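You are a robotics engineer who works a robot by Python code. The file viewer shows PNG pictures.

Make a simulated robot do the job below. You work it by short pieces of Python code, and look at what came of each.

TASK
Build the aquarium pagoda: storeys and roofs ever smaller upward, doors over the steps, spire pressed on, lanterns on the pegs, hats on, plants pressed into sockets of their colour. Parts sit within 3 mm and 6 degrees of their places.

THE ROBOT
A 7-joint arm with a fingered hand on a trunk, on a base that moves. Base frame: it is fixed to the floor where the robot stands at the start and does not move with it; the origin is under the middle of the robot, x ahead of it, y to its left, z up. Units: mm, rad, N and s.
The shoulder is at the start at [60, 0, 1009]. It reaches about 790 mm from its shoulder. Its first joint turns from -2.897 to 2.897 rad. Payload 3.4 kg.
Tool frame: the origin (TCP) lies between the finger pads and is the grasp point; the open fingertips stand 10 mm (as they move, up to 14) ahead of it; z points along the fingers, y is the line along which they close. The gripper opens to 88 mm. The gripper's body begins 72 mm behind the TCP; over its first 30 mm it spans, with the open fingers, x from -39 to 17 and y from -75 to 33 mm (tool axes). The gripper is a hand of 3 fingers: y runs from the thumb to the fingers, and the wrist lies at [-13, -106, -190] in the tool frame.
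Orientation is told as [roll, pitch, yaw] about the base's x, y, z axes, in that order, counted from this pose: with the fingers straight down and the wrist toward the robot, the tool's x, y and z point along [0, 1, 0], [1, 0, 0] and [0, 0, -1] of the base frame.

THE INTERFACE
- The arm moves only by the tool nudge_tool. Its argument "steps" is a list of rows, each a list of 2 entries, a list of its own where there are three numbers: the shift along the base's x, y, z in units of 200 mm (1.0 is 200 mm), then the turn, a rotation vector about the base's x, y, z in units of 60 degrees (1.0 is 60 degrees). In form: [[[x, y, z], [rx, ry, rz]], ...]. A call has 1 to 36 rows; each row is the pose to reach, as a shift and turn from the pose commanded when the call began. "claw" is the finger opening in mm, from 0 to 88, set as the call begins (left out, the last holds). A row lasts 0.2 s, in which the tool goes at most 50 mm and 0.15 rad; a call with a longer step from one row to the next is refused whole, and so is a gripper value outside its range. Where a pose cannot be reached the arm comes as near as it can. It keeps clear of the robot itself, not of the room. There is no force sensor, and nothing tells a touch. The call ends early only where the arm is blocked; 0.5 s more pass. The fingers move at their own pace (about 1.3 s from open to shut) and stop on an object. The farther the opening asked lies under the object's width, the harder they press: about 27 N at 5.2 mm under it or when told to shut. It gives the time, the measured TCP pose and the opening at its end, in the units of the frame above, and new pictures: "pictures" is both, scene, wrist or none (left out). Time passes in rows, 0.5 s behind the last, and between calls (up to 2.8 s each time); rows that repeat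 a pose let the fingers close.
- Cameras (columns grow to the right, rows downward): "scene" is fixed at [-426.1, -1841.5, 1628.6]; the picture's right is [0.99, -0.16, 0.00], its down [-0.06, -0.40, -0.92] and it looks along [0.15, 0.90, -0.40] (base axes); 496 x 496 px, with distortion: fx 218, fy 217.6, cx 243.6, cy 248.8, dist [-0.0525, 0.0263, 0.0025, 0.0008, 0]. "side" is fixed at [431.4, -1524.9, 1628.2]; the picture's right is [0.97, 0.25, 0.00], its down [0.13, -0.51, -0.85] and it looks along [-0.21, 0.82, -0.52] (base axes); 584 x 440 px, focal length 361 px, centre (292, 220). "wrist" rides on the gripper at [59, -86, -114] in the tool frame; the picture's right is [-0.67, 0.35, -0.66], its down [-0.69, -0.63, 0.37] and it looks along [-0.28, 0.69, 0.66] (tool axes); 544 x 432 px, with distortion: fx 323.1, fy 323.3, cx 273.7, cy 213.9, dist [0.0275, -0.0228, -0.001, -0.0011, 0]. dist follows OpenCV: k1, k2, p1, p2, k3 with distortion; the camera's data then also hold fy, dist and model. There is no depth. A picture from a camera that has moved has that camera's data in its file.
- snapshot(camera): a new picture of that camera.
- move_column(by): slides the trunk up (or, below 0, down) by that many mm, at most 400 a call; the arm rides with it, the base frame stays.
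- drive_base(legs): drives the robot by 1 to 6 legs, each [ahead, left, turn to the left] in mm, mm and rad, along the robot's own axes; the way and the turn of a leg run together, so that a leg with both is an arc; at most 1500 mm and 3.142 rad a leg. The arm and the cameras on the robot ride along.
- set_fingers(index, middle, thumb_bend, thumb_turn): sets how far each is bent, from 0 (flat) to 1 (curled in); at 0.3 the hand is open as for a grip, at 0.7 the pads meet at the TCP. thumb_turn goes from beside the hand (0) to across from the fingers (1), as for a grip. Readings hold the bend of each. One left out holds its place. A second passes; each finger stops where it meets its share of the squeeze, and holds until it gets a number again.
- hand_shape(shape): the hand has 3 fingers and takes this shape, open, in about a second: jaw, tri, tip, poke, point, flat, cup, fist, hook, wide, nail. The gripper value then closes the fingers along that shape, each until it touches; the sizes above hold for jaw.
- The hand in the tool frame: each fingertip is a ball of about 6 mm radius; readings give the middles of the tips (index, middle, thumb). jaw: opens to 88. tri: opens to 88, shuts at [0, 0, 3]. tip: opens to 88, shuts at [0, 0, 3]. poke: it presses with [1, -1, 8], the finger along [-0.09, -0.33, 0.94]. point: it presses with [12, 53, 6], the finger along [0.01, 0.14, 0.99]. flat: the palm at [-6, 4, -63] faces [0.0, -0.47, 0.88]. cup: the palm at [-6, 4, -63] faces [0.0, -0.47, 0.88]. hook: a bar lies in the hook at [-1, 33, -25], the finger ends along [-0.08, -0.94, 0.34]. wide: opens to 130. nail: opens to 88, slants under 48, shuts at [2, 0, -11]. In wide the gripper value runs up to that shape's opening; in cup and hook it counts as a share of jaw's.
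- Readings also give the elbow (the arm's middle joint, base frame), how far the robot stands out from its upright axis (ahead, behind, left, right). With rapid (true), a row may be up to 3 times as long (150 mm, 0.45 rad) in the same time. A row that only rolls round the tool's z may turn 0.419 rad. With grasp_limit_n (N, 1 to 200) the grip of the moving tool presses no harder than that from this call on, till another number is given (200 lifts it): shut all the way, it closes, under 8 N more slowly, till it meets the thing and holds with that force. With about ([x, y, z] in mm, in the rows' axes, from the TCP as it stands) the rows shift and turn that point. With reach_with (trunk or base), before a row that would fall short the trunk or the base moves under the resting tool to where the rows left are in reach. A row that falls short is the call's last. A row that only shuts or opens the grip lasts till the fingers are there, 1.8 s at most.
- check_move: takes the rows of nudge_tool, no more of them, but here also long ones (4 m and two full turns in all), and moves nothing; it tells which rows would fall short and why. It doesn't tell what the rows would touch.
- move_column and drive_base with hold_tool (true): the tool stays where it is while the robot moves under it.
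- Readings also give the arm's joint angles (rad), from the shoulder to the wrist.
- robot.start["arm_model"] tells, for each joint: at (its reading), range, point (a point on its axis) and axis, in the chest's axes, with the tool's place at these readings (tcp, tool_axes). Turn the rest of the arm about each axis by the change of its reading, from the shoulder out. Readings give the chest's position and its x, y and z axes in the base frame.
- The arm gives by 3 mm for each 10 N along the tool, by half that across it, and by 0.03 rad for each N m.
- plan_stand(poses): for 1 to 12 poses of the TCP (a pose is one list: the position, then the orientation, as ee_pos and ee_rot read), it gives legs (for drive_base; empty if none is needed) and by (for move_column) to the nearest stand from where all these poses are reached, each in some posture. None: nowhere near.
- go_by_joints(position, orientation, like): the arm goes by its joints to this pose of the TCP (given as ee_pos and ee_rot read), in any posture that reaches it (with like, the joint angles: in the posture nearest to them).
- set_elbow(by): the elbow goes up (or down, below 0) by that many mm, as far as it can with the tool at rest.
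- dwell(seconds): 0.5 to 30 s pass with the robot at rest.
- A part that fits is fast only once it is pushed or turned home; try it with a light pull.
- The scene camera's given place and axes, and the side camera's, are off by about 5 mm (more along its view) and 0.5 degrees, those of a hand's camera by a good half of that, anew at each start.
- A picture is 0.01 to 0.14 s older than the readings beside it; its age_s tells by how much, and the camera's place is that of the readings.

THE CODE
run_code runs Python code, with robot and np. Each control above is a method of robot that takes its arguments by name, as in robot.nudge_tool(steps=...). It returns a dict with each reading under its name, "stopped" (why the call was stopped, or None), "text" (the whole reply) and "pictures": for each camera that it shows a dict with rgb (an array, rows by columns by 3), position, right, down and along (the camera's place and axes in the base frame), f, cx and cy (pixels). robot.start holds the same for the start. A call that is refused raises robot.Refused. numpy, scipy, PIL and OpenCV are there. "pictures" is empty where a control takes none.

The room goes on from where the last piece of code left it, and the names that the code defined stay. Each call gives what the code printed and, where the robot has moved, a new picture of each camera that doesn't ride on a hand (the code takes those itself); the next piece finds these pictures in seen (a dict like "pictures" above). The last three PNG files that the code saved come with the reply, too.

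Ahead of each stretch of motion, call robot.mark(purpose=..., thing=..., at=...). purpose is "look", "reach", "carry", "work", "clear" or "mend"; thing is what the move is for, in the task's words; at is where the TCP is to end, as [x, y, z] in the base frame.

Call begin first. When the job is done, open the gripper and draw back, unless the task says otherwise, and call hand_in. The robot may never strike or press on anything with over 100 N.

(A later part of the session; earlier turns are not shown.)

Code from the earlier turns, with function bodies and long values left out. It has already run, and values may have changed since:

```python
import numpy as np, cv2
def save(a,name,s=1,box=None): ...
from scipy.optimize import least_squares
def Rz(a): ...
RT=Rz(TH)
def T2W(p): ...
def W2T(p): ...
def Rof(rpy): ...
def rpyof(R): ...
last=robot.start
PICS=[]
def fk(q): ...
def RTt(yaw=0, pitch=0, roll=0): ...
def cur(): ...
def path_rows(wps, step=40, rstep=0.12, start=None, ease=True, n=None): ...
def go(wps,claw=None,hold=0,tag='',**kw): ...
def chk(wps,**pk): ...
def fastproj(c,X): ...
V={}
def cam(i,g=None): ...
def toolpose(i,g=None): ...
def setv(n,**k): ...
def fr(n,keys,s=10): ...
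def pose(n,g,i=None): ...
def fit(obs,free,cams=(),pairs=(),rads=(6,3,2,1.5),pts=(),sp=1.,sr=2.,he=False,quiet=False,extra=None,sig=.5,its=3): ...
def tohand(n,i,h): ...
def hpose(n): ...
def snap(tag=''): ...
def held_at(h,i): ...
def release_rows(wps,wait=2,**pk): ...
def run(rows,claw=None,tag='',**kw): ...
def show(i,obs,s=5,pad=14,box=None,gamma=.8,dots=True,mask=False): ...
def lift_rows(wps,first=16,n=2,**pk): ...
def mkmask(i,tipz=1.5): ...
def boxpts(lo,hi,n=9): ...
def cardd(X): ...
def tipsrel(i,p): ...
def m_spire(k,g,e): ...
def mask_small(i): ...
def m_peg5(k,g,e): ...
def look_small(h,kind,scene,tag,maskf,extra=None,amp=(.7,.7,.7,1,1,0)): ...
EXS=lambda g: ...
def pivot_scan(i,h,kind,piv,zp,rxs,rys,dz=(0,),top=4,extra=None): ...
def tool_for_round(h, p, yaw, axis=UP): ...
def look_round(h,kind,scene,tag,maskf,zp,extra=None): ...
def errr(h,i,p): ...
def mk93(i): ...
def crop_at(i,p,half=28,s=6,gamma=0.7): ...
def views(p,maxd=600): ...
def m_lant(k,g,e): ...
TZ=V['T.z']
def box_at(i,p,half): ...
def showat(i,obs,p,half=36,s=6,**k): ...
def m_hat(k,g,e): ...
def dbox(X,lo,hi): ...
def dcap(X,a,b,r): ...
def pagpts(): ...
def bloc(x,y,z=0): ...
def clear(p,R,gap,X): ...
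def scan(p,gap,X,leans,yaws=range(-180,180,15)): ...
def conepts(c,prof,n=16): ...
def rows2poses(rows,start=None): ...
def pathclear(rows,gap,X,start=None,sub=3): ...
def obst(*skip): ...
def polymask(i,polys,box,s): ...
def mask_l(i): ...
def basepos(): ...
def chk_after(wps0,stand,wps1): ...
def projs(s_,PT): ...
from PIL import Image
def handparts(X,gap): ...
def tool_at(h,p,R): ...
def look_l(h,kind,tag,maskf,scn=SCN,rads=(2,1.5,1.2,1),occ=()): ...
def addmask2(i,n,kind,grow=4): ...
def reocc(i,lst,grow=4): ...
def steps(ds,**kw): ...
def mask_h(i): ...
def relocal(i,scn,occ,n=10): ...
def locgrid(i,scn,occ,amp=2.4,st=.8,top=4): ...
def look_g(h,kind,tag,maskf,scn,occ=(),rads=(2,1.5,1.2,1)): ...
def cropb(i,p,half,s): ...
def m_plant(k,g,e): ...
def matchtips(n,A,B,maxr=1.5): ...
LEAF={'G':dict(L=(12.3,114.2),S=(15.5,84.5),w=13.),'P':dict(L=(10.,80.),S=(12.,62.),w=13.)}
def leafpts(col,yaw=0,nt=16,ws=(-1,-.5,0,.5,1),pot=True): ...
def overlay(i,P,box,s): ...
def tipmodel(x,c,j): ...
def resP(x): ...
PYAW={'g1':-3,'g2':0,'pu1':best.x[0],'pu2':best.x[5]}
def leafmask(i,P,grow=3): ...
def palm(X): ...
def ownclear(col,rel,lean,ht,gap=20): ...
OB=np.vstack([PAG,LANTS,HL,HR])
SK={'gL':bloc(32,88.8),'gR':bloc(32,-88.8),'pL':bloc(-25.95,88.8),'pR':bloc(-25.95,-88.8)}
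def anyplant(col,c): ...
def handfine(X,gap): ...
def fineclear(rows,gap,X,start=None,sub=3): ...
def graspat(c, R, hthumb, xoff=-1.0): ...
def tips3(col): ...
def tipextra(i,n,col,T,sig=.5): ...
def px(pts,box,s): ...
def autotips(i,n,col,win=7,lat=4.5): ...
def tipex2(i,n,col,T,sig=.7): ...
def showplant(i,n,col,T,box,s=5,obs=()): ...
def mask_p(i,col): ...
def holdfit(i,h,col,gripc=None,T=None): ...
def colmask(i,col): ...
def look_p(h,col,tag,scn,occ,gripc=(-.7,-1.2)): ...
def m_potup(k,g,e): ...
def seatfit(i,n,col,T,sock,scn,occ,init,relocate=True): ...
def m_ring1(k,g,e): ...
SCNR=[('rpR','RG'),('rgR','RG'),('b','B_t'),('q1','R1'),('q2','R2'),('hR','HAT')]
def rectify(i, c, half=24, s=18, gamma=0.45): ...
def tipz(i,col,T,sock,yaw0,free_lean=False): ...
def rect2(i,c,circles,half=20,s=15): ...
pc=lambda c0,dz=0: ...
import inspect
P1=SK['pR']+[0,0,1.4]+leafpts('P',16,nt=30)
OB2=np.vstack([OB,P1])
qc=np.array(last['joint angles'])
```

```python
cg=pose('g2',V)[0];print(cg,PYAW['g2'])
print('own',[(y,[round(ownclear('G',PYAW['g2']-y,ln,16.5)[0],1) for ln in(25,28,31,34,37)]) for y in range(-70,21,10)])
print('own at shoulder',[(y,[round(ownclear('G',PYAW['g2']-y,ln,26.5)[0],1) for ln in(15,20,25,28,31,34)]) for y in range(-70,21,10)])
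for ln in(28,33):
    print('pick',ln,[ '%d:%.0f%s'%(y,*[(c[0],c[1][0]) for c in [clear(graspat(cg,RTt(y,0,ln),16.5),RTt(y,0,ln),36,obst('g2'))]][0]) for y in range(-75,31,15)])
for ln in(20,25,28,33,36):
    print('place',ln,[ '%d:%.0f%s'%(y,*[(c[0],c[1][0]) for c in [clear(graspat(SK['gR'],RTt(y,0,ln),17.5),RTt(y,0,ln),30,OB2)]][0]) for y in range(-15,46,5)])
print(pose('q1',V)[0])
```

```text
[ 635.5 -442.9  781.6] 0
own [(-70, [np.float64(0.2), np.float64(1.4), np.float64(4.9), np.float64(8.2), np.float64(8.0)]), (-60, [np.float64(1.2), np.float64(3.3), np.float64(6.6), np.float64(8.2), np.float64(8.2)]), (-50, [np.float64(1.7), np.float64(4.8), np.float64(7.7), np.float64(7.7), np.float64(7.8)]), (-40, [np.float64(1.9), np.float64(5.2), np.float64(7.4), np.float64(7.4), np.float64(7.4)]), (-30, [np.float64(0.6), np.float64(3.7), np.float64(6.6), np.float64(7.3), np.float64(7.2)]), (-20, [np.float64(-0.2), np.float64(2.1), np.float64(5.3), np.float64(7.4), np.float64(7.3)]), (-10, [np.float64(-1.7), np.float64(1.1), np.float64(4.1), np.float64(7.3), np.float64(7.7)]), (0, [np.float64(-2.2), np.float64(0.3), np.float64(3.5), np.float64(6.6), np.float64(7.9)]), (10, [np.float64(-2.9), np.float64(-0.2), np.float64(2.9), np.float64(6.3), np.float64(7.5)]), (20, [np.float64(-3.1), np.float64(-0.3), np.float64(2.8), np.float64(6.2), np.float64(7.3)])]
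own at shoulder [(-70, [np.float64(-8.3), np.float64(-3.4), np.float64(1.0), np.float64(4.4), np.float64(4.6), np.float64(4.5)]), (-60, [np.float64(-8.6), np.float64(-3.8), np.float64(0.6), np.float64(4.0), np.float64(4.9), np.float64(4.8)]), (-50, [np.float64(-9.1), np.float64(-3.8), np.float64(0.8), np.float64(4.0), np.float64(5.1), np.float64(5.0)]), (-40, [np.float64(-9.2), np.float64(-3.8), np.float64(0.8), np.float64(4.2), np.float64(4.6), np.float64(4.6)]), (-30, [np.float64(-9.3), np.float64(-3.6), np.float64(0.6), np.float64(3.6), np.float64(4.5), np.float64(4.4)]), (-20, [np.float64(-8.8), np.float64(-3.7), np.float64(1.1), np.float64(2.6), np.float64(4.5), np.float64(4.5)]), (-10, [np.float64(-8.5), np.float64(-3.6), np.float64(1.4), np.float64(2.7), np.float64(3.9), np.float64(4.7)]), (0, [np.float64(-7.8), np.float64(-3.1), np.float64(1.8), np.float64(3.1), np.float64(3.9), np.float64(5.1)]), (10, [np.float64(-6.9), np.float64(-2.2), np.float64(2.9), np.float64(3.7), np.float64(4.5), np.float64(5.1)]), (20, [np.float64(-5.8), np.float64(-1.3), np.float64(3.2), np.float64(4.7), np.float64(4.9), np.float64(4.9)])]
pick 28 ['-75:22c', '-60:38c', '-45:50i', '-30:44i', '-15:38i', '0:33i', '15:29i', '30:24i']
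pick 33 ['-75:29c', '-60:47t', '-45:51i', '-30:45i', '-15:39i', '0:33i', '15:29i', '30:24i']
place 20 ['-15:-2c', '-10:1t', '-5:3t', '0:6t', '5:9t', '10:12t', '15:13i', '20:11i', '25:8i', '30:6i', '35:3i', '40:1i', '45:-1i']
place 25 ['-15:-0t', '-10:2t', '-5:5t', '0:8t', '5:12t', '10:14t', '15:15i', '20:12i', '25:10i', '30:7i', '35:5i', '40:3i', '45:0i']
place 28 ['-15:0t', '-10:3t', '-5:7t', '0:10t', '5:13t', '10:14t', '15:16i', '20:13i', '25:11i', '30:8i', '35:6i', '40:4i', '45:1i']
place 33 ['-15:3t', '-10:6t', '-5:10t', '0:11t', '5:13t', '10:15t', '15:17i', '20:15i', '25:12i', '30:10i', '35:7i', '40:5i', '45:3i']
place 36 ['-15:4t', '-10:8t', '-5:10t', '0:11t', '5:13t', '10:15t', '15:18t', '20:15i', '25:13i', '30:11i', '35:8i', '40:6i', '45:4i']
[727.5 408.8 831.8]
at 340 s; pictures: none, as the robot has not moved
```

```python
p,R=cur()
Rp=RTt(-42,0,34);tgt=graspat(cg,Rp,16.5);print(tgt)
G2=cg+leafpts('G',PYAW['g2'],nt=40)
w0=[(p-R@[14,0,30],R),(p-R@[28,0,75],R),(np.array([650,180,915.]),RTt(-10,0,20)),(np.array([630,-120,925.]),RTt(-26,0,26)),(np.array([585,-350,915.]),RTt(-38,0,32)),(tgt-Rp@[34,0,105],Rp),(tgt-Rp@[14,0,30],Rp)]
rows=release_rows(w0);print(len(rows))
fineclear(rows[:8],32,P1);pathclear(rows,34,np.vstack([OB,obst('g2')]));fineclear(rows,34,G2)
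chk(w0+[(tgt,Rp)])
Rq=RTt(12,0,33);tq=graspat(SK['gR'],Rq,17.5)
def pressR(yaw,lean,pair=(-9,0)):
    # pitch so that the two pressing balls stand level
    f=lambda pt:(RTt(yaw,pt,lean)@(np.array([pair[0],10.8,3.7])-np.array([pair[1],-11.5,2.6])))[2]
    from scipy.optimize import brentq
    pt=brentq(f,-30,30);return RTt(yaw,pt,lean),pt
def pressat(sock,R,h,pair=(-9,0)):
    m=(np.array([pair[0],10.8,3.7])+np.array([pair[1],-11.5,2.6]))/2
    return sock+[0,0,h]-R@m
GS=SK['gR']+[0,0,2]+leafpts('G',PYAW['g2']+42+12,nt=40,pot=False);GS=GS[GS[:,2]>799.6+33]
for ln in(28,31,34):
  for y in(10,15,20,25):
    Rr,pt=pressR(y,ln);pp=pressat(SK['gR'],Rr,28);D=handfine((GS-pp)@Rr,10)
    print(ln,y,round(pt,1),'others',clear(pp,Rr,10,OB2),'own',{k:round(v.min(),1) for k,v in D.items() if v.min()<15})
```

```text
[ 635.  -443.4  800.4]
28
fine clearance 4p 4p 4i 10i 29i 57i 92i 131i
clearance 18t 18t 23t 41t 72i 103t 139i 121m 93m 75m 72m 72i 75i 77i 80i 83i 89i 58m 34m 25m 24i 31i 61i 92t 122t 134i 97i 80i
fine clearance 662r 662r 651r 636r 613r 584r 553r 518r 483r 449r 410p 372p 334p 296p 259p 222p 186p 152p 117m 82m 51m 32m 22i 22i 37i 56t 28i 18i
would fall short: row 21, 22, 23, 24, 25, 26, 27 (row 21: joint 2, 7 at its end (1 is at the shoulder); short by 9.0 mm and 0.0 rad; another posture of the arm reaches the last pose; with reach_with the robot looks for a place from which the rows are in reach)
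fingertips at the last pose, as now bent (base frame): [[561.0, -556.0, 802.0], [552.0, -563.0, 793.0], [538.0, -535.0, 800.0]]
28 10 -13.1 others (np.float64(10.718761670433508), 'thb') own {'idx': np.float64(-5.4), 'mid': np.float64(1.8), 'thb': np.float64(1.1), 'palm': np.float64(-0.4)}
28 15 -13.1 others (np.float64(14.738080022734767), 'thb') own {'idx': np.float64(-5.9), 'mid': np.float64(1.9), 'thb': np.float64(0.9), 'palm': np.float64(-0.3)}
28 20 -13.1 others (np.float64(18.710078962208996), 'thb') own {'idx': np.float64(-6.3), 'mid': np.float64(1.9), 'thb': np.float64(0.7), 'palm': np.float64(-0.2)}
28 25 -13.1 others (np.float64(18.773825677706984), 'idx') own {'idx': np.float64(-6.6), 'mid': np.float64(1.8), 'thb': np.float64(0.5), 'palm': np.float64(-0.3)}
31 10 -14.0 others (np.float64(12.872588374457049), 'thb') own {'idx': np.float64(-5.3), 'mid': np.float64(1.8), 'thb': np.float64(1.2), 'palm': np.float64(2.2)}
31 15 -14.0 others (np.float64(16.9393705398963), 'thb') own {'idx': np.float64(-5.4), 'mid': np.float64(1.9), 'thb': np.float64(0.9), 'palm': np.float64(2.1)}
31 20 -14.0 others (np.float64(19.53994023089103), 'idx') own {'idx': np.float64(-5.1), 'mid': np.float64(1.9), 'thb': np.float64(0.7), 'palm': np.float64(2.0)}
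31 25 -14.0 others (np.float64(19.098876951227076), 'idx') own {'idx': np.float64(-5.3), 'mid': np.float64(1.8), 'thb': np.float64(0.6), 'palm': np.float64(1.9)}
34 10 -14.9 others (np.float64(15.1256052072908), 'thb') own {'idx': np.float64(-5.8), 'mid': np.float64(1.9), 'thb': np.float64(1.2), 'palm': np.float64(5.2)}
34 15 -14.9 others (np.float64(18.93481971650064), 'thb') own {'idx': np.float64(-6.0), 'mid': np.float64(1.9), 'thb': np.float64(0.9), 'palm': np.float64(5.1)}
34 20 -14.9 others (np.float64(19.89686375933771), 'idx') own {'idx': np.float64(-5.9), 'mid': np.float64(1.9), 'thb': np.float64(0.7), 'palm': np.float64(4.9)}
34 25 -14.9 others (np.float64(19.458325924275016), 'idx') own {'idx': np.float64(-5.6), 'mid': np.float64(1.8), 'thb': np.float64(0.6), 'palm': np.float64(4.7)}
at 340 s; pictures: scene, side
```

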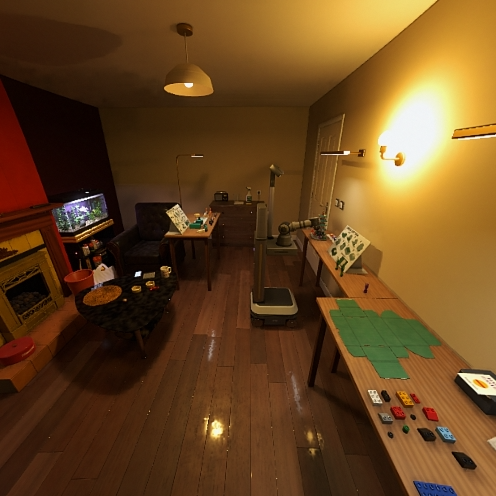

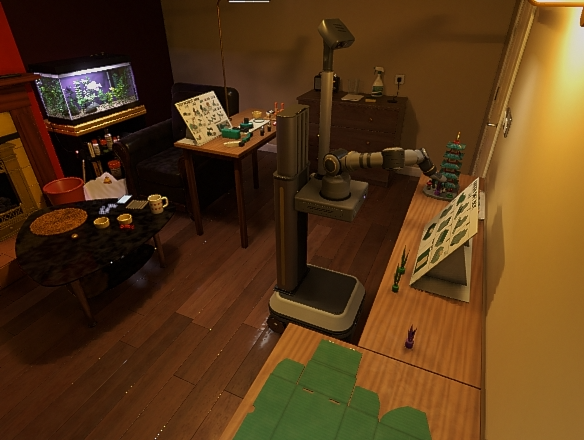

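```python
def chkq(wps,**pk):
    t=robot.check_move(steps=path_rows(wps,**pk))['text'];return t.split('\n')[0][:110]
pre=[(p-R@[14,0,30],R),(p-R@[28,0,75],R)]
post=[(tgt-Rp@[34,0,105],Rp),(tgt-Rp@[14,0,30],Rp),(tgt,Rp)]
for z in(850,870,890):
  for ln in(22,32):
    for uu in (620,645):
      w=pre+[(np.array([uu+10,130,z+10.]),RTt(-12,0,ln-2)),(np.array([uu,-100,z]),RTt(-22,0,ln)),(np.array([575,-330,z+5.]),RTt(-38,0,32))]+post
      print(z,ln,uu,chkq(w))
Rr,pt=pressR(12,30,(5,0));print(pt)
for ln in(27,30,33):
  for y in(10,15,20):
    Rr,pt=pressR(y,ln,(5,0));pp=graspat(SK['gR'],Rr,24.5+2,xoff=0);D=handfine((GS-pp)@Rr,17)
    print(ln,y,round(pt,1),'others',clear(pp,Rr,29,OB2),'own',{k:round(v.min(),1) for k,v in D.items() if v.min()<15})
```

```text
850 22 620 would fall short: row 20, 21, 22, 23, 24, 25, 26 (row 20: joint 2, 7 at its end (1 is at the shoulder); short 
850 22 645 would fall short: row 20, 21, 22, 23, 24, 25, 26 (row 20: joint 2, 7 at its end (1 is at the shoulder); short 
850 32 620 every row is in reach
850 32 645 every row is in reach
870 22 620 would fall short: row 20, 21, 22, 23, 24, 25, 26 (row 20: joint 2, 7 at its end (1 is at the shoulder); short 
870 22 645 would fall short: row 20, 21, 22, 23, 24, 25, 26 (row 20: joint 2, 7 at its end (1 is at the shoulder); short 
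870 32 620 would fall short: row 21, 22, 23, 24, 25, 26 (row 21: joint 2, 7 at its end (1 is at the shoulder); short by 4
870 32 645 would fall short: row 20, 21, 22, 23, 24, 25, 26 (row 20: joint 2, 7 at its end (1 is at the shoulder); short 
890 22 620 would fall short: row 21, 22, 23, 24, 25, 26, 27 (row 21: joint 2, 7 at its end (1 is at the shoulder); short 
890 22 645 would fall short: row 21, 22, 23, 24, 25, 26 (row 21: joint 2, 7 at its end (1 is at the shoulder); short by 4
890 32 620 would fall short: row 21, 22, 23, 24, 25, 26, 27 (row 21: joint 2, 7 at its end (1 is at the shoulder); short 
890 32 645 would fall short: row 21, 22, 23, 24, 25, 26 (row 21: joint 2, 7 at its end (1 is at the shoulder); short by 4
3.969327681200511
27 10 3.3 others (np.float64(15.706390974860724), 'thb') own {'idx': np.float64(4.1), 'mid': np.float64(9.6), 'thb': np.float64(2.9), 'palm': np.float64(5.9)}
27 15 3.3 others (np.float64(15.638602779679243), 'idx') own {'idx': np.float64(4.1), 'mid': np.float64(9.9), 'thb': np.float64(2.8), 'palm': np.float64(5.9)}
27 20 3.3 others (np.float64(13.381827847781238), 'idx') own {'idx': np.float64(4.1), 'mid': np.float64(10.0), 'thb': np.float64(2.8), 'palm': np.float64(5.7)}
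30 10 4.0 others (np.float64(16.35948958885595), 'thb') own {'idx': np.float64(4.1), 'mid': np.float64(10.0), 'thb': np.float64(2.8), 'palm': np.float64(9.6)}
30 15 4.0 others (np.float64(16.2921192747323), 'idx') own {'idx': np.float64(4.0), 'mid': np.float64(10.2), 'thb': np.float64(2.8), 'palm': np.float64(9.6)}
30 20 4.0 others (np.float64(13.995835710449757), 'idx') own {'idx': np.float64(4.1), 'mid': np.float64(10.3), 'thb': np.float64(2.7), 'palm': np.float64(9.4)}
33 10 4.6 others (np.float64(17.002992935087747), 'thb') own {'idx': np.float64(4.0), 'mid': np.float64(10.4), 'thb': np.float64(2.7), 'palm': np.float64(13.3)}
33 15 4.6 others (np.float64(16.95406308198327), 'idx') own {'idx': np.float64(4.0), 'mid': np.float64(10.6), 'thb': np.float64(2.7), 'palm': np.float64(13.1)}
33 20 4.6 others (np.float64(14.621873720446569), 'idx') own {'idx': np.float64(4.1), 'mid': np.float64(10.7), 'thb': np.float64(2.7), 'palm': np.float64(12.7)}
at 340 s; pictures: scene, side
```

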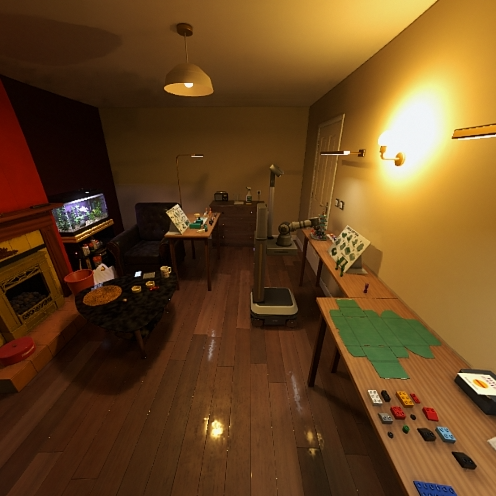

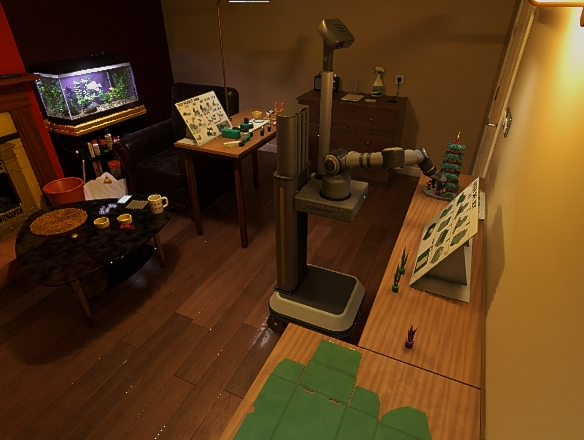

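```python
w0=[(p-R@[14,0,30],R),(p-R@[28,0,72],R),(np.array([645,130,858.]),RTt(-12,0,30)),(np.array([615,-100,845.]),RTt(-23,0,34)),(np.array([565,-310,848.]),RTt(-37,0,34)),(np.array([562,-440,850.]),Rp),(tgt-Rp@[28,0,66],Rp),(tgt-Rp@[14,0,30],Rp)]
print([a.round() for a,b in w0])
rows=release_rows(w0);print(len(rows))
fineclear(rows[:8],32,P1);pathclear(rows,34,np.vstack([OB,obst('g2')]));fineclear(rows,34,G2)
print(chkq(w0+[(tgt,Rp)]))
Rq=RTt(13,0,33);tq=graspat(SK['gR'],Rq,17.5)
wb=[(tgt+[0,0,28],Rp),(np.array([570,-400,840.]),Rp),(np.array([570,-300,840.]),RTt(-37,0,34)),(np.array([615,-100,840.]),RTt(-23,0,34)),(np.array([660,120,850.]),RTt(-3,0,34)),(np.array([740,255,845.]),Rq),(tq+[0,0,18],Rq),(tq,Rq)]
Rr,pt=pressR(13,30,(5,0))
print(chkq(w0+[(tgt,Rp)]+wb+[(tq+[0,0,10],Rr),(tq+[0,0,0],Rr)],step=75,rstep=.2))
```

```text
[array([693., 303., 847.]), array([691., 278., 883.]), array([645., 130., 858.]), array([ 615., -100.,  845.]), array([ 565., -310.,  848.]), array([ 562., -440.,  850.]), array([ 595., -488.,  839.]), array([ 616., -464.,  817.])]
26
fine clearance 4p 4p 4i 10i 30i 62i 99i 138i
clearance 18t 18t 23t 41t 73t 105t 110b 85b 63m 42m 40m 44m 47m 51m 57i 65i 69b 48m 29i 22i 32i 57i 91i 115t 98i 80i
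fine clearance 662r 662r 651r 637r 603r 558r 515r 475r 438r 402r 366r 329p 288p 249p 212p 178p 148p 124p 104p 74m 46m 25i 24i 33i 29t 18i
every row is in reach
every row is in reach
at 340 s; pictures: scene, side
```

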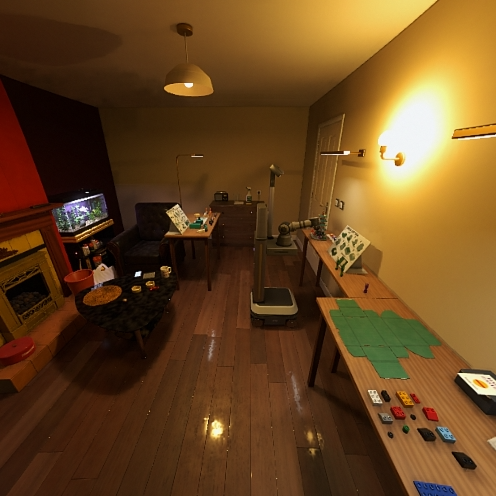

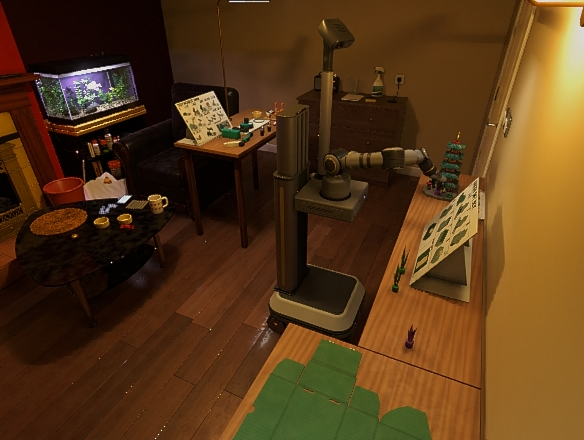

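```python
robot.mark(purpose='clear',thing='purple plant',at=T2W(w0[1][0]).tolist())
run(release_rows(w0[:2],wait=2,step=25),claw=33,grasp_limit_n=10)
c=snap('pu1 left');i=c['i'];print(i)
overlay(i,SK['pR']+[0,0,1.4]+leafpts('P',16,nt=8,ws=(0,)),(0,0,544,432),2).save('a.png')
```

```text
t 342.3 tcpT [690.1 277.7 883.5] rpyT(deg) [16.7 -0.1 -4.2] gap 31.7 baseT [201.9  23. ] 0.2 q [-2.56, -1.133, -1.63, 1.962, 1.272, -1.068, -1.389] elbowT [ 478.1  -72.6 1114.2] chest z 1005.7
pic 152
152
at 342 s; pictures: scene, side, a.png
```

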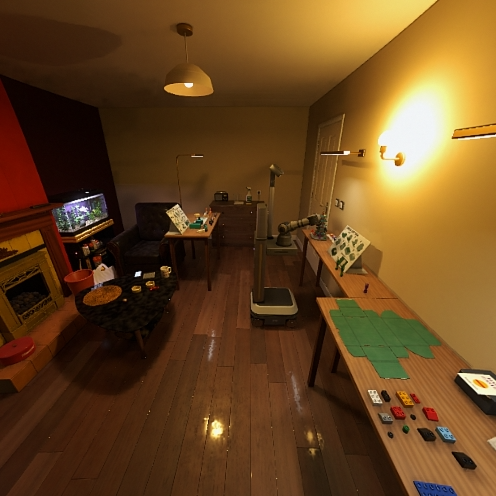

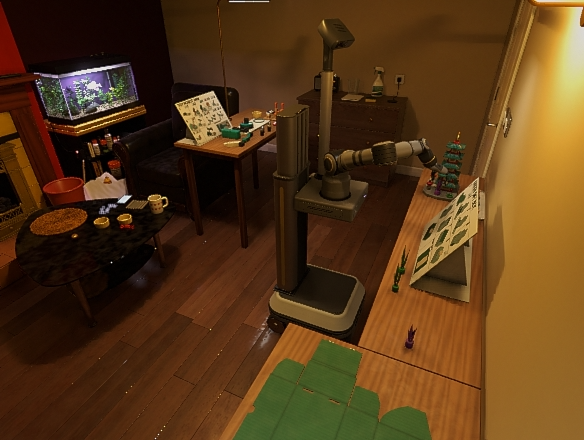

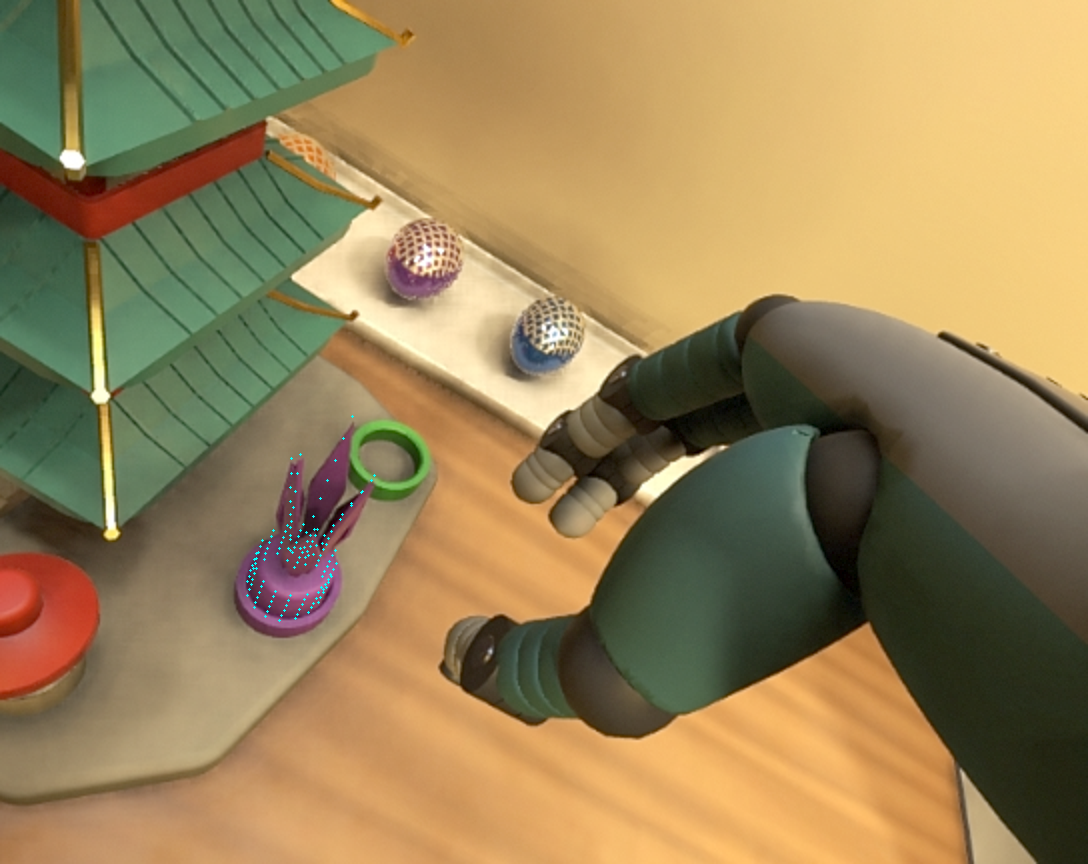

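```python
i=152;mkmask(i);PICS[i]['handmask']=PICS[i]['mask'].copy()
print(SCNR);print([k for k in V if k.startswith('pu1') or k.startswith('S1')][:12])
setv('p1s',x=SK['pR'][0],y=SK['pR'][1],z=SK['pR'][2]+1.3,rx=0,ry=0,yaw=16)
leafmask(i,SK['pR']+[0,0,1.4]+leafpts('P',16,nt=60,ws=np.linspace(-1,1,7),pot=False),4)
scn=[s for s in SCNR if s[0]!='steps']
locgrid(i,scn,[('p1s','PU')])
obs=[(i,)+tuple(s) for s in scn]
show(i,scn+[('p1s','PU')],s=5,box=(0,160,260,380)).save('a.png')
Image.fromarray(rectify(i,SK['pR']+[0,0,10],half=30,s=14,gamma=.8)).save('b.png')
```

```text
[('rpR', 'RG'), ('rgR', 'RG'), ('b', 'B_t'), ('q1', 'R1'), ('q2', 'R2'), ('hR', 'HAT')]
['S1.w', 'S1.h', 'pu1.x', 'pu1.y', 'pu1.z', 'pu1.yaw']
loc [134, 133, 133, 133] [ 0.9  0.4 -0.1  1.1  0.5  1.5] 2.5s
box (0, 160, 260, 380) s 5
Traceback (most recent call last):
  File "code226", line 8, in <module>
    show(i,scn+[('p1s','PU')],s=5,box=(0,160,260,380)).save('a.png')
    ^^^^^^^^^^^^^^^^^^^^^^^^^^^^^^^^^^^^^^^^^^^^^^^^^^^^^^^
AttributeError: 'numpy.ndarray' object has no attribute 'save'. Did you mean: 'ravel'?
at 342 s; pictures: none, as the robot has not moved
```

```python
save(show(i,scn+[('p1s','PU')],s=5,box=(0,160,260,380)),'a.png')
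Image.fromarray(rectify(i,SK['pR']+[0,0,10],half=30,s=14,gamma=.8)).save('b.png')
print(pose('rgR',V)[0],pose('rpR',V)[0])
```

```text
box (0, 160, 260, 380) s 5
152 view from vertical 24.2 dist 220.0
[752.9 319.2 799.6] [695.2 323.6 799.6]
at 342 s; pictures: a.png, b.png
```

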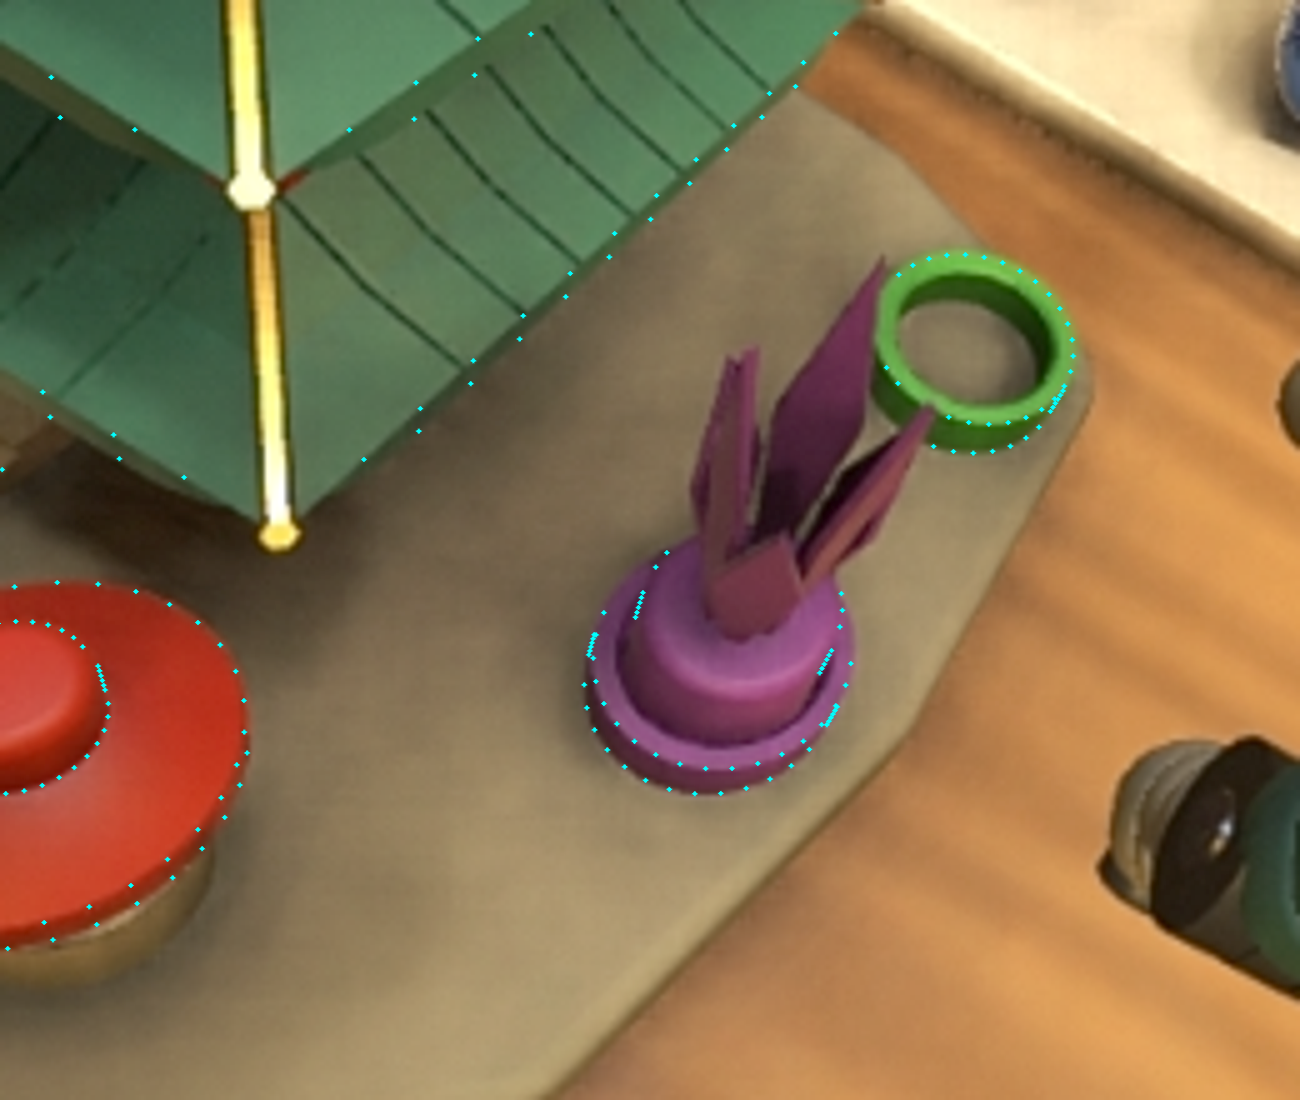

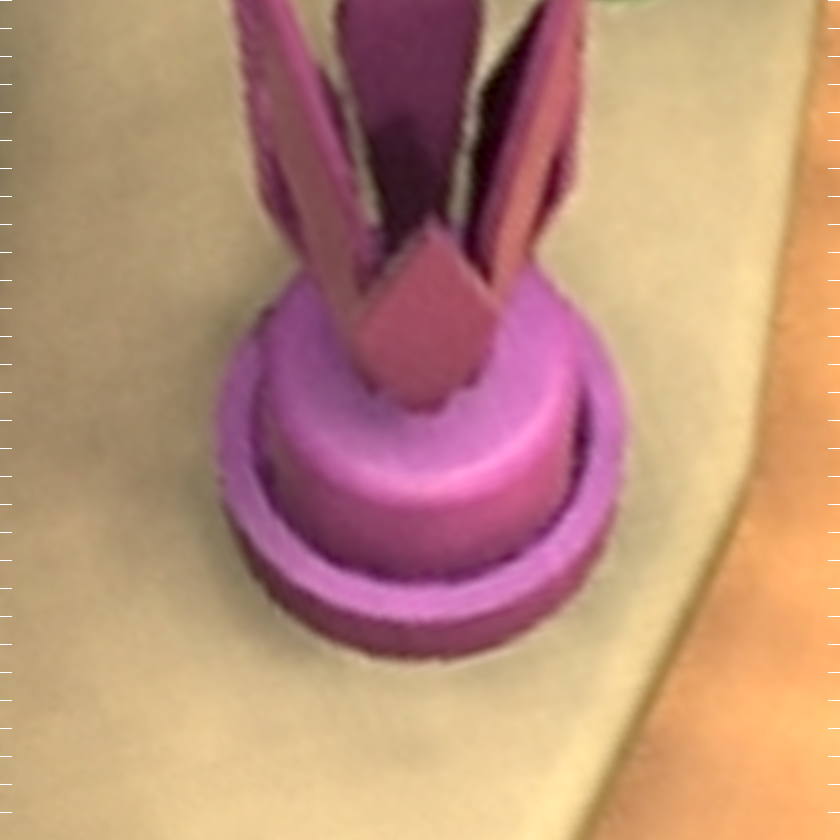

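```python
w1=[(np.array([645,130,858.]),RTt(-12,0,30)),(np.array([613,-100,845.]),RTt(-23,0,34)),(np.array([557,-310,848.]),RTt(-37,0,34)),(np.array([558,-440,850.]),Rp),(tgt-Rp@[28,0,66],Rp),(tgt-Rp@[15,0,32],Rp)]
rows=path_rows(w1);pathclear(rows,36,np.vstack([OB,obst('g2')]));fineclear(rows,36,G2)
t=chkq(w1);print(t)
if t.startswith('every'):
    robot.mark(purpose='reach',thing='green plant',at=T2W(tgt).tolist())
    go(w1,claw=36)
    c=snap('g2 pre');i=c['i']
    overlay(i,cg+leafpts('G',PYAW['g2'],nt=12,ws=(0,)),(0,0,544,432),2).save('a.png')
```

```text
clearance 81i 100t 114b 89b 69m 45m 40m 42m 46m 50m 55m 62i 72i 68m 46m 31i 29i 42i 66i 98i 119t 99i 83i
fine clearance 603r 560r 519r 481r 446r 412r 377r 342p 304p 266p 229p 196p 166p 142p 123p 102m 71m 46i 28i 29i 36i 30t 20i
every row is in reach
t 349.1 tcpT [ 616.3 -466.   819.5] rpyT(deg) [ 34.5  -0.1 -41.9] gap 35.2 baseT [201.9  23. ] 0.2 q [-1.62, -1.307, -2.349, 0.84, 0.072, 0.801, -0.485] elbowT [ 297.4 -228.1 1050.3] chest z 1004.9
["joints allow a turn about the tool's z of: [1.222, -0.175]"]
pic 153
at 349 s; pictures: scene, side, a.png
```

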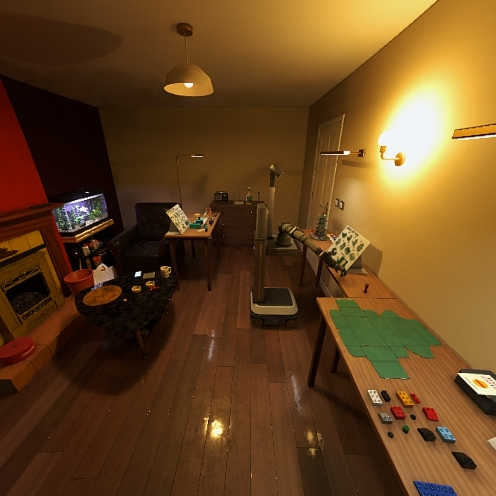

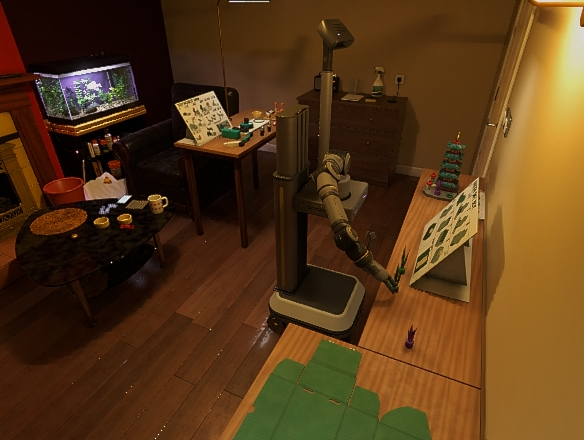

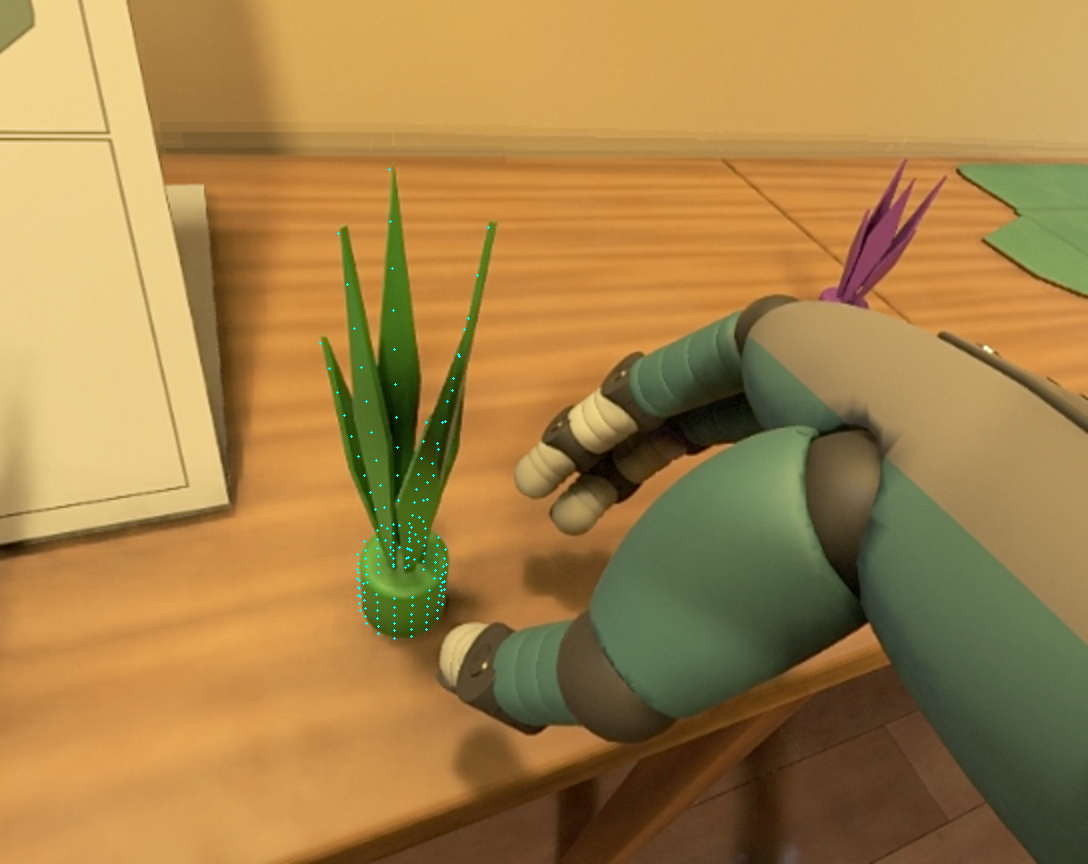

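```python
i=153;mkmask(i);PICS[i]['occ']={}
setv('g2',x=cg[0],y=cg[1],z=TZ,rx=0,ry=0,yaw=0)
for it in range(2):
    T=autotips(i,'g2','G');f=tipex2(i,'g2','G',T)
    fit([(i,'g2','PL')],{**fr('g2','x y',3),**fr('g2','yaw',6)},rads=(2.5,1.5,1.2),extra=f)
print(pose('g2',V)[0],V['g2.yaw'],sorted(T),(f(V)*.7).round(1))
save(showplant(i,'g2','G',T,(140,70,290,330),s=4),'a.png')
```

```text
g2.x=635.28(0.1) g2.y=-443.55(0.0) g2.yaw=-0.86(0.6)
153:g2:36/0.08
g2.x=635.28(0.1) g2.y=-443.55(0.0) g2.yaw=-0.87(0.6)
153:g2:36/0.08
[ 635.3 -443.5  781.6] -0.8747773916919884 [0, 1, 2, 4] [ 0.4 -6.4  0.4  1.7 -0.2  2.  -0.4  2.5]
box (140, 70, 290, 330) s 4
at 349 s; pictures: a.png
```

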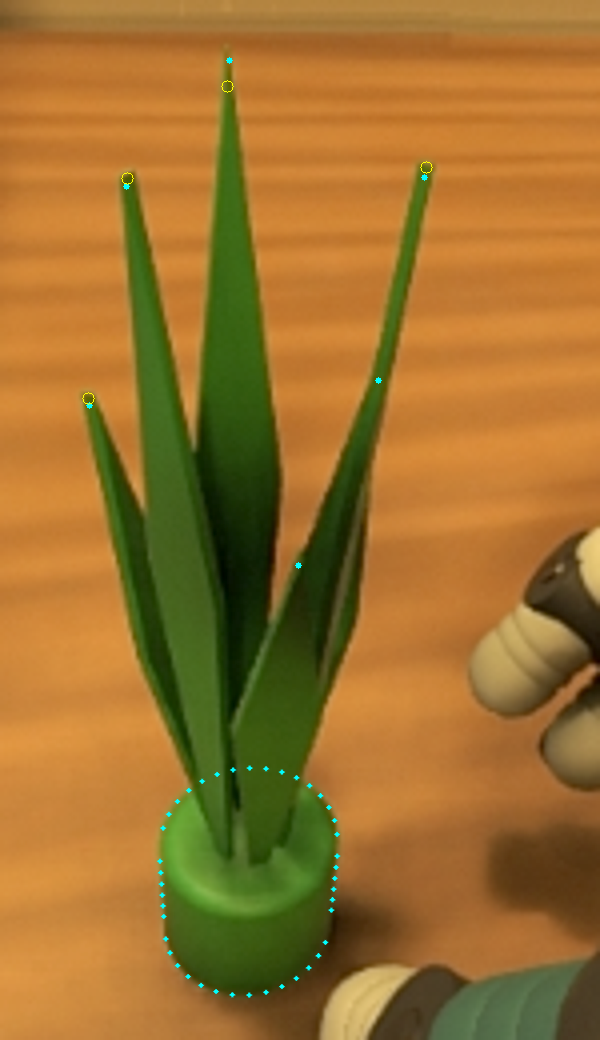

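```python
cg=pose('g2',V)[0].copy();PYAW['g2']=V['g2.yaw']
st=toolpose(153);Rp=st[1];tgt=graspat(cg,Rp,16.5);print(st[0],tgt)
robot.mark(purpose='reach',thing='green plant',at=T2W(tgt).tolist())
go([(tgt-Rp@[5,0,12],Rp),(tgt,Rp)],start=st,step=12,claw=33)
c=snap('g2 at');i=c['i'];mask_p(i,'G');PICS[i]['occ']={}
setv('g2b',x=cg[0],y=cg[1],z=TZ,rx=0,ry=0,yaw=PYAW['g2'])
fit([(i,'g2b','PL')],{**fr('g2b','x y',3)},rads=(2.5,1.5,1.2))
tipsrel(i,pose('g2b',V)[0])
save(showplant(i,'g2b','G',{},(150,20,400,350),s=3),'a.png')
```

```text
[ 616.3 -465.8  820.9] [ 634.8 -444.1  800.4]
t 350.2 tcpT [ 634.9 -444.7  798.7] rpyT(deg) [ 34.5  -0.1 -41.9] gap 33.0 baseT [201.9  23. ] 0.2 q [-1.618, -1.306, -2.34, 0.955, 0.066, 0.686, -0.487] elbowT [ 297.4 -228.1 1050.3] chest z 1004.9
["joints allow a turn about the tool's z of: [1.222, -0.349]"]
pic 154
g2b.x=634.51(0.1) g2b.y=-444.28(0.1)
154:g2b:23/0.16
tips rel. to the part (ahead,left,up) [[22.0, 4.8, 17.5], [22.6, -7.7, 10.7], [-22.6, -0.9, 16.5]] tcp [ 0.1 -1.6 18.1]
box (150, 20, 400, 350) s 3
at 350 s; pictures: scene, side, a.png
```

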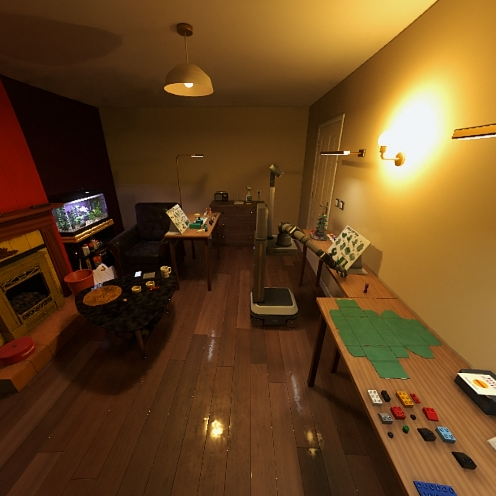

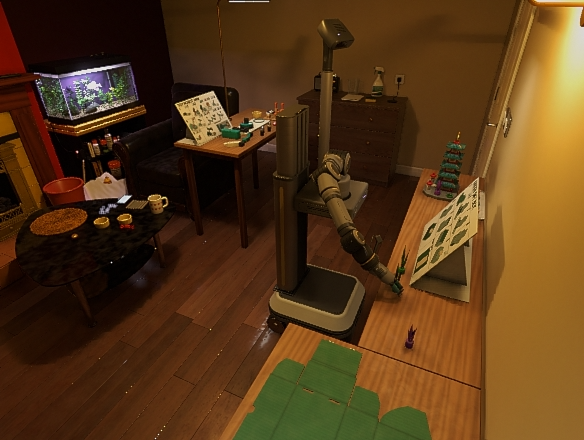

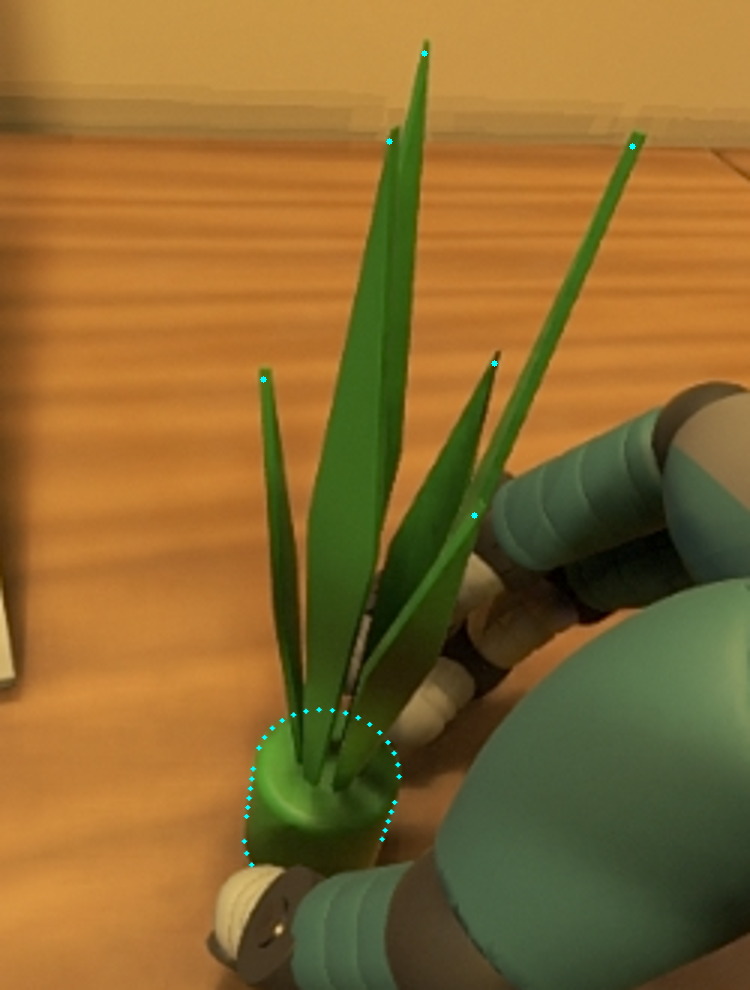

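```python
print(LEAF)
U154=dict(zip([0,2,4,1,5,3],px([(427,41),(395,128),(639,133),(265,369),(498,351),(480,502)],(150,20),3)))
U153=dict(zip([0,2,4,1,3],px([(227,45),(127,171),(426,163),(88,397),(299,556)],(140,70),4)))
q,Rq=pose('g2b',V);print(fastproj(cam(154),q+tips3('G')@Rq.T),U154)
def t3(x): return np.array([Rz(np.radians(60*j))@[x[0+2*(j%2)],0,x[1+2*(j%2)]] for j in range(6)])
def ff(x):
    r=[]
    for i,U,n,dz in((153,U153,'g2',x[5]),(154,U154,'g2b',x[6])):
        q=pose(n,V)[0];cp=toolpose(i)[0]+toolpose(i)[1]@[59,-86,-114];w=(q+[0,0,10]-cp);w/=-w[2]
        q=q-w*dz   # slide along the line of sight
        js=sorted(U);r+=list((fastproj(cam(i),q+t3(x)[js]@Rz(np.radians(x[4])).T)-np.array([U[j] for j in js])).ravel()/.5)
    return np.r_[r,x[5]/1.,x[6]/1.]
r=least_squares(ff,[12.3,114,15.5,84.5,-1,0,0]);print(r.x.round(2),(r.fun*.5).round(1),np.sqrt(np.diag(np.linalg.inv(r.jac.T@r.jac))).round(2))
```

```text
{'G': {'L': (12.3, 114.2), 'S': (15.5, 84.5), 'w': 12}, 'P': {'L': (np.float64(9.330231683340344), np.float64(80.15606872785978)), 'S': (np.float64(11.328688380868165), np.float64(61.552633636963556)), 'w': 13.0}}
[[291.1  37.4]
 [237.5 146. ]
 [279.4  66.7]
 [307.8 191.2]
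 [360.4  68.3]
 [314.5 140.6]] {0: array([291.8,  33.2]), 2: array([281.2,  62.2]), 4: array([362.5,  63.8]), 1: array([237.8, 142.5]), 5: array([315.5, 136.5]), 3: array([309.5, 186.8])}
[ 12.3 115.2  15.5  85.8  -0.3   0.1   0. ] [ 0.1  0.5  0.  -0.7 -0.2  0.2  0.4 -0.6  0.2 -0.  -0.3 -0.2 -0.  -0.  -0.5 -0.3 -0.   0.6 -0.6 -0.3 -0.4  0.4  0.1  0. ] [0.1 0.5 0.1 0.4 0.2 0.8 0.7]
at 350 s; pictures: none, as the robot has not moved
```

```python
LEAF['G']['L']=(12.3,115.2);LEAF['G']['S']=(15.5,85.8)
robot.mark(purpose='reach',thing='green plant',at=T2W(tgt+[0,0,1]).tolist())
d=Rz(np.radians(-42))@np.array([0.2,0.3,1.0])
steps([d]*5,claw=14,grasp_limit_n=2)
c=snap('g2 closed');i=c['i'];tohand('g2b',i,'H17');print(hpose('H17')[0]);T=holdfit(i,'H17','G');q,Rq=held_at('H17',i);print(q,np.degrees(Rq[:2,2]));tipsrel(i,q)
save(showplant(i,'H17','G',T,(150,20,400,350),s=3),'a.png')
```

```text
t 351.5 tcpT [ 636.1 -444.4  800.9] rpyT(deg) [ 34.5  -0.1 -41.9] gap 17.9 baseT [201.9  23. ] 0.2 q [-1.621, -1.304, -2.34, 0.953, 0.066, 0.688, -0.482] elbowT [ 297.5 -226.9 1051. ] chest z 1004.9
[[4.0, 13.0, 3.0], [-8.6, 13.1, 3.4], [-0.3, -18.0, 2.3]]
pic 155
[ -1.2 -10.1 -16. ]
H17.x=-1.30(0.3) H17.y=-9.54(0.1) H17.z=-16.45(0.2) H17.rx=-32.41(0.1) H17.ry=-1.60(0.3) H17.yaw=39.94(0.7)
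155:H17:18/0.23
tips [0, 1, 4, 5] [-0.1 -0.2 -0.2  0.7 -1.1  1.8  2.5 -4.4]
[ 634.9 -443.6  781.5] [-2.5 -0.4]
tips rel. to the part (ahead,left,up) [[14.3, 3.6, 18.8], [14.4, -6.6, 11.3], [-16.7, -0.4, 16.9]] tcp [ 1.3 -1.4 19. ]
box (150, 20, 400, 350) s 3
at 352 s; pictures: scene, side, a.png
```

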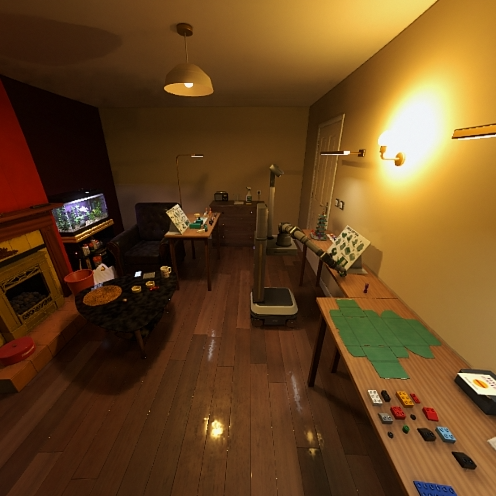

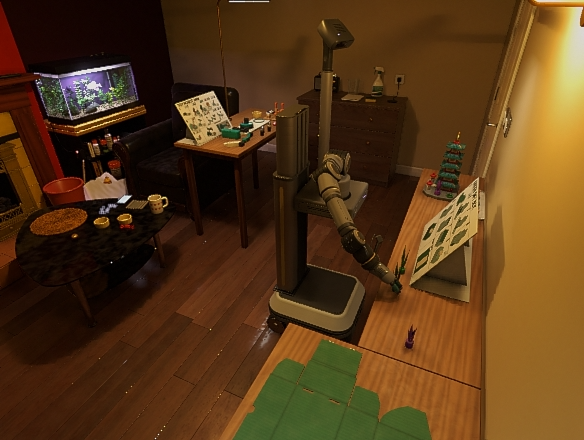

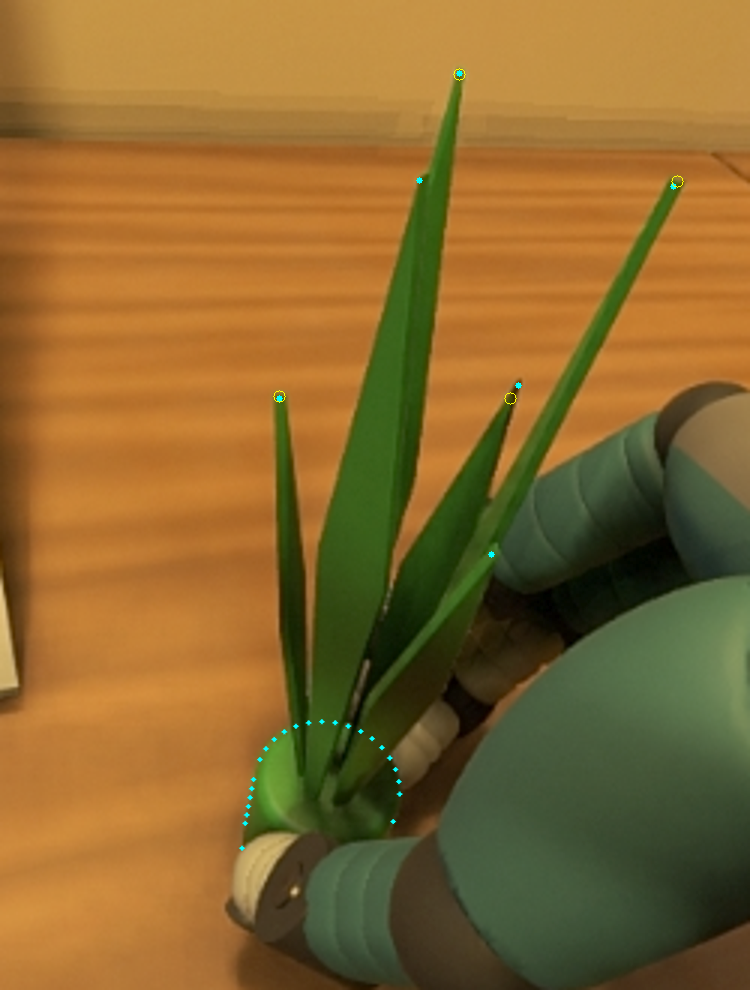

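```python
p,R=cur()
w=[(p+[-3,0,22],R),(p+[-35,8,36],R)]
robot.mark(purpose='carry',thing='green plant',at=T2W(graspat(SK['gR'],RTt(13,0,33),19)).tolist())
run(lift_rows(w[1:],first=14,n=2,step=18))
c=snap('g2 lifted');i=c['i'];T=holdfit(i,'H17','G');q,Rq=held_at('H17',i);print(q,np.degrees(Rq[:2,2]));tipsrel(i,q)
save(showplant(i,'H17','G',T,(150,20,400,350),s=3),'a.png')
```

```text
t 353.2 tcpT [ 600.  -438.   837.3] rpyT(deg) [ 34.5  -0.1 -41.9] gap 16.8 baseT [201.9  23. ] 0.2 q [-1.471, -1.162, -2.293, 1.157, 0.073, 0.684, -0.482] elbowT [ 262.9 -220.  1089.8] chest z 1004.9
pic 156
H17.x=-1.60(0.2) H17.y=-10.22(0.1) H17.z=-16.51(0.2) H17.rx=-34.65(0.1) H17.ry=-0.21(0.2) H17.yaw=40.78(0.5)
156:H17:18/0.21
tips [0, 1, 2, 4, 5] [ 0.3 -0.5  0.5  0.7 -0.4  0.7 -1.   1.5  2.2 -5.1]
[ 597.6 -436.8  818.8] [-0.1  0.5]
tips rel. to the part (ahead,left,up) [[14.6, 5.7, 18.5], [14.7, -6.1, 11.8], [-16.5, 0.2, 17.3]] tcp [ 1.5 -0.9 19.4]
box (150, 20, 400, 350) s 3
at 353 s; pictures: scene, side, a.png
```

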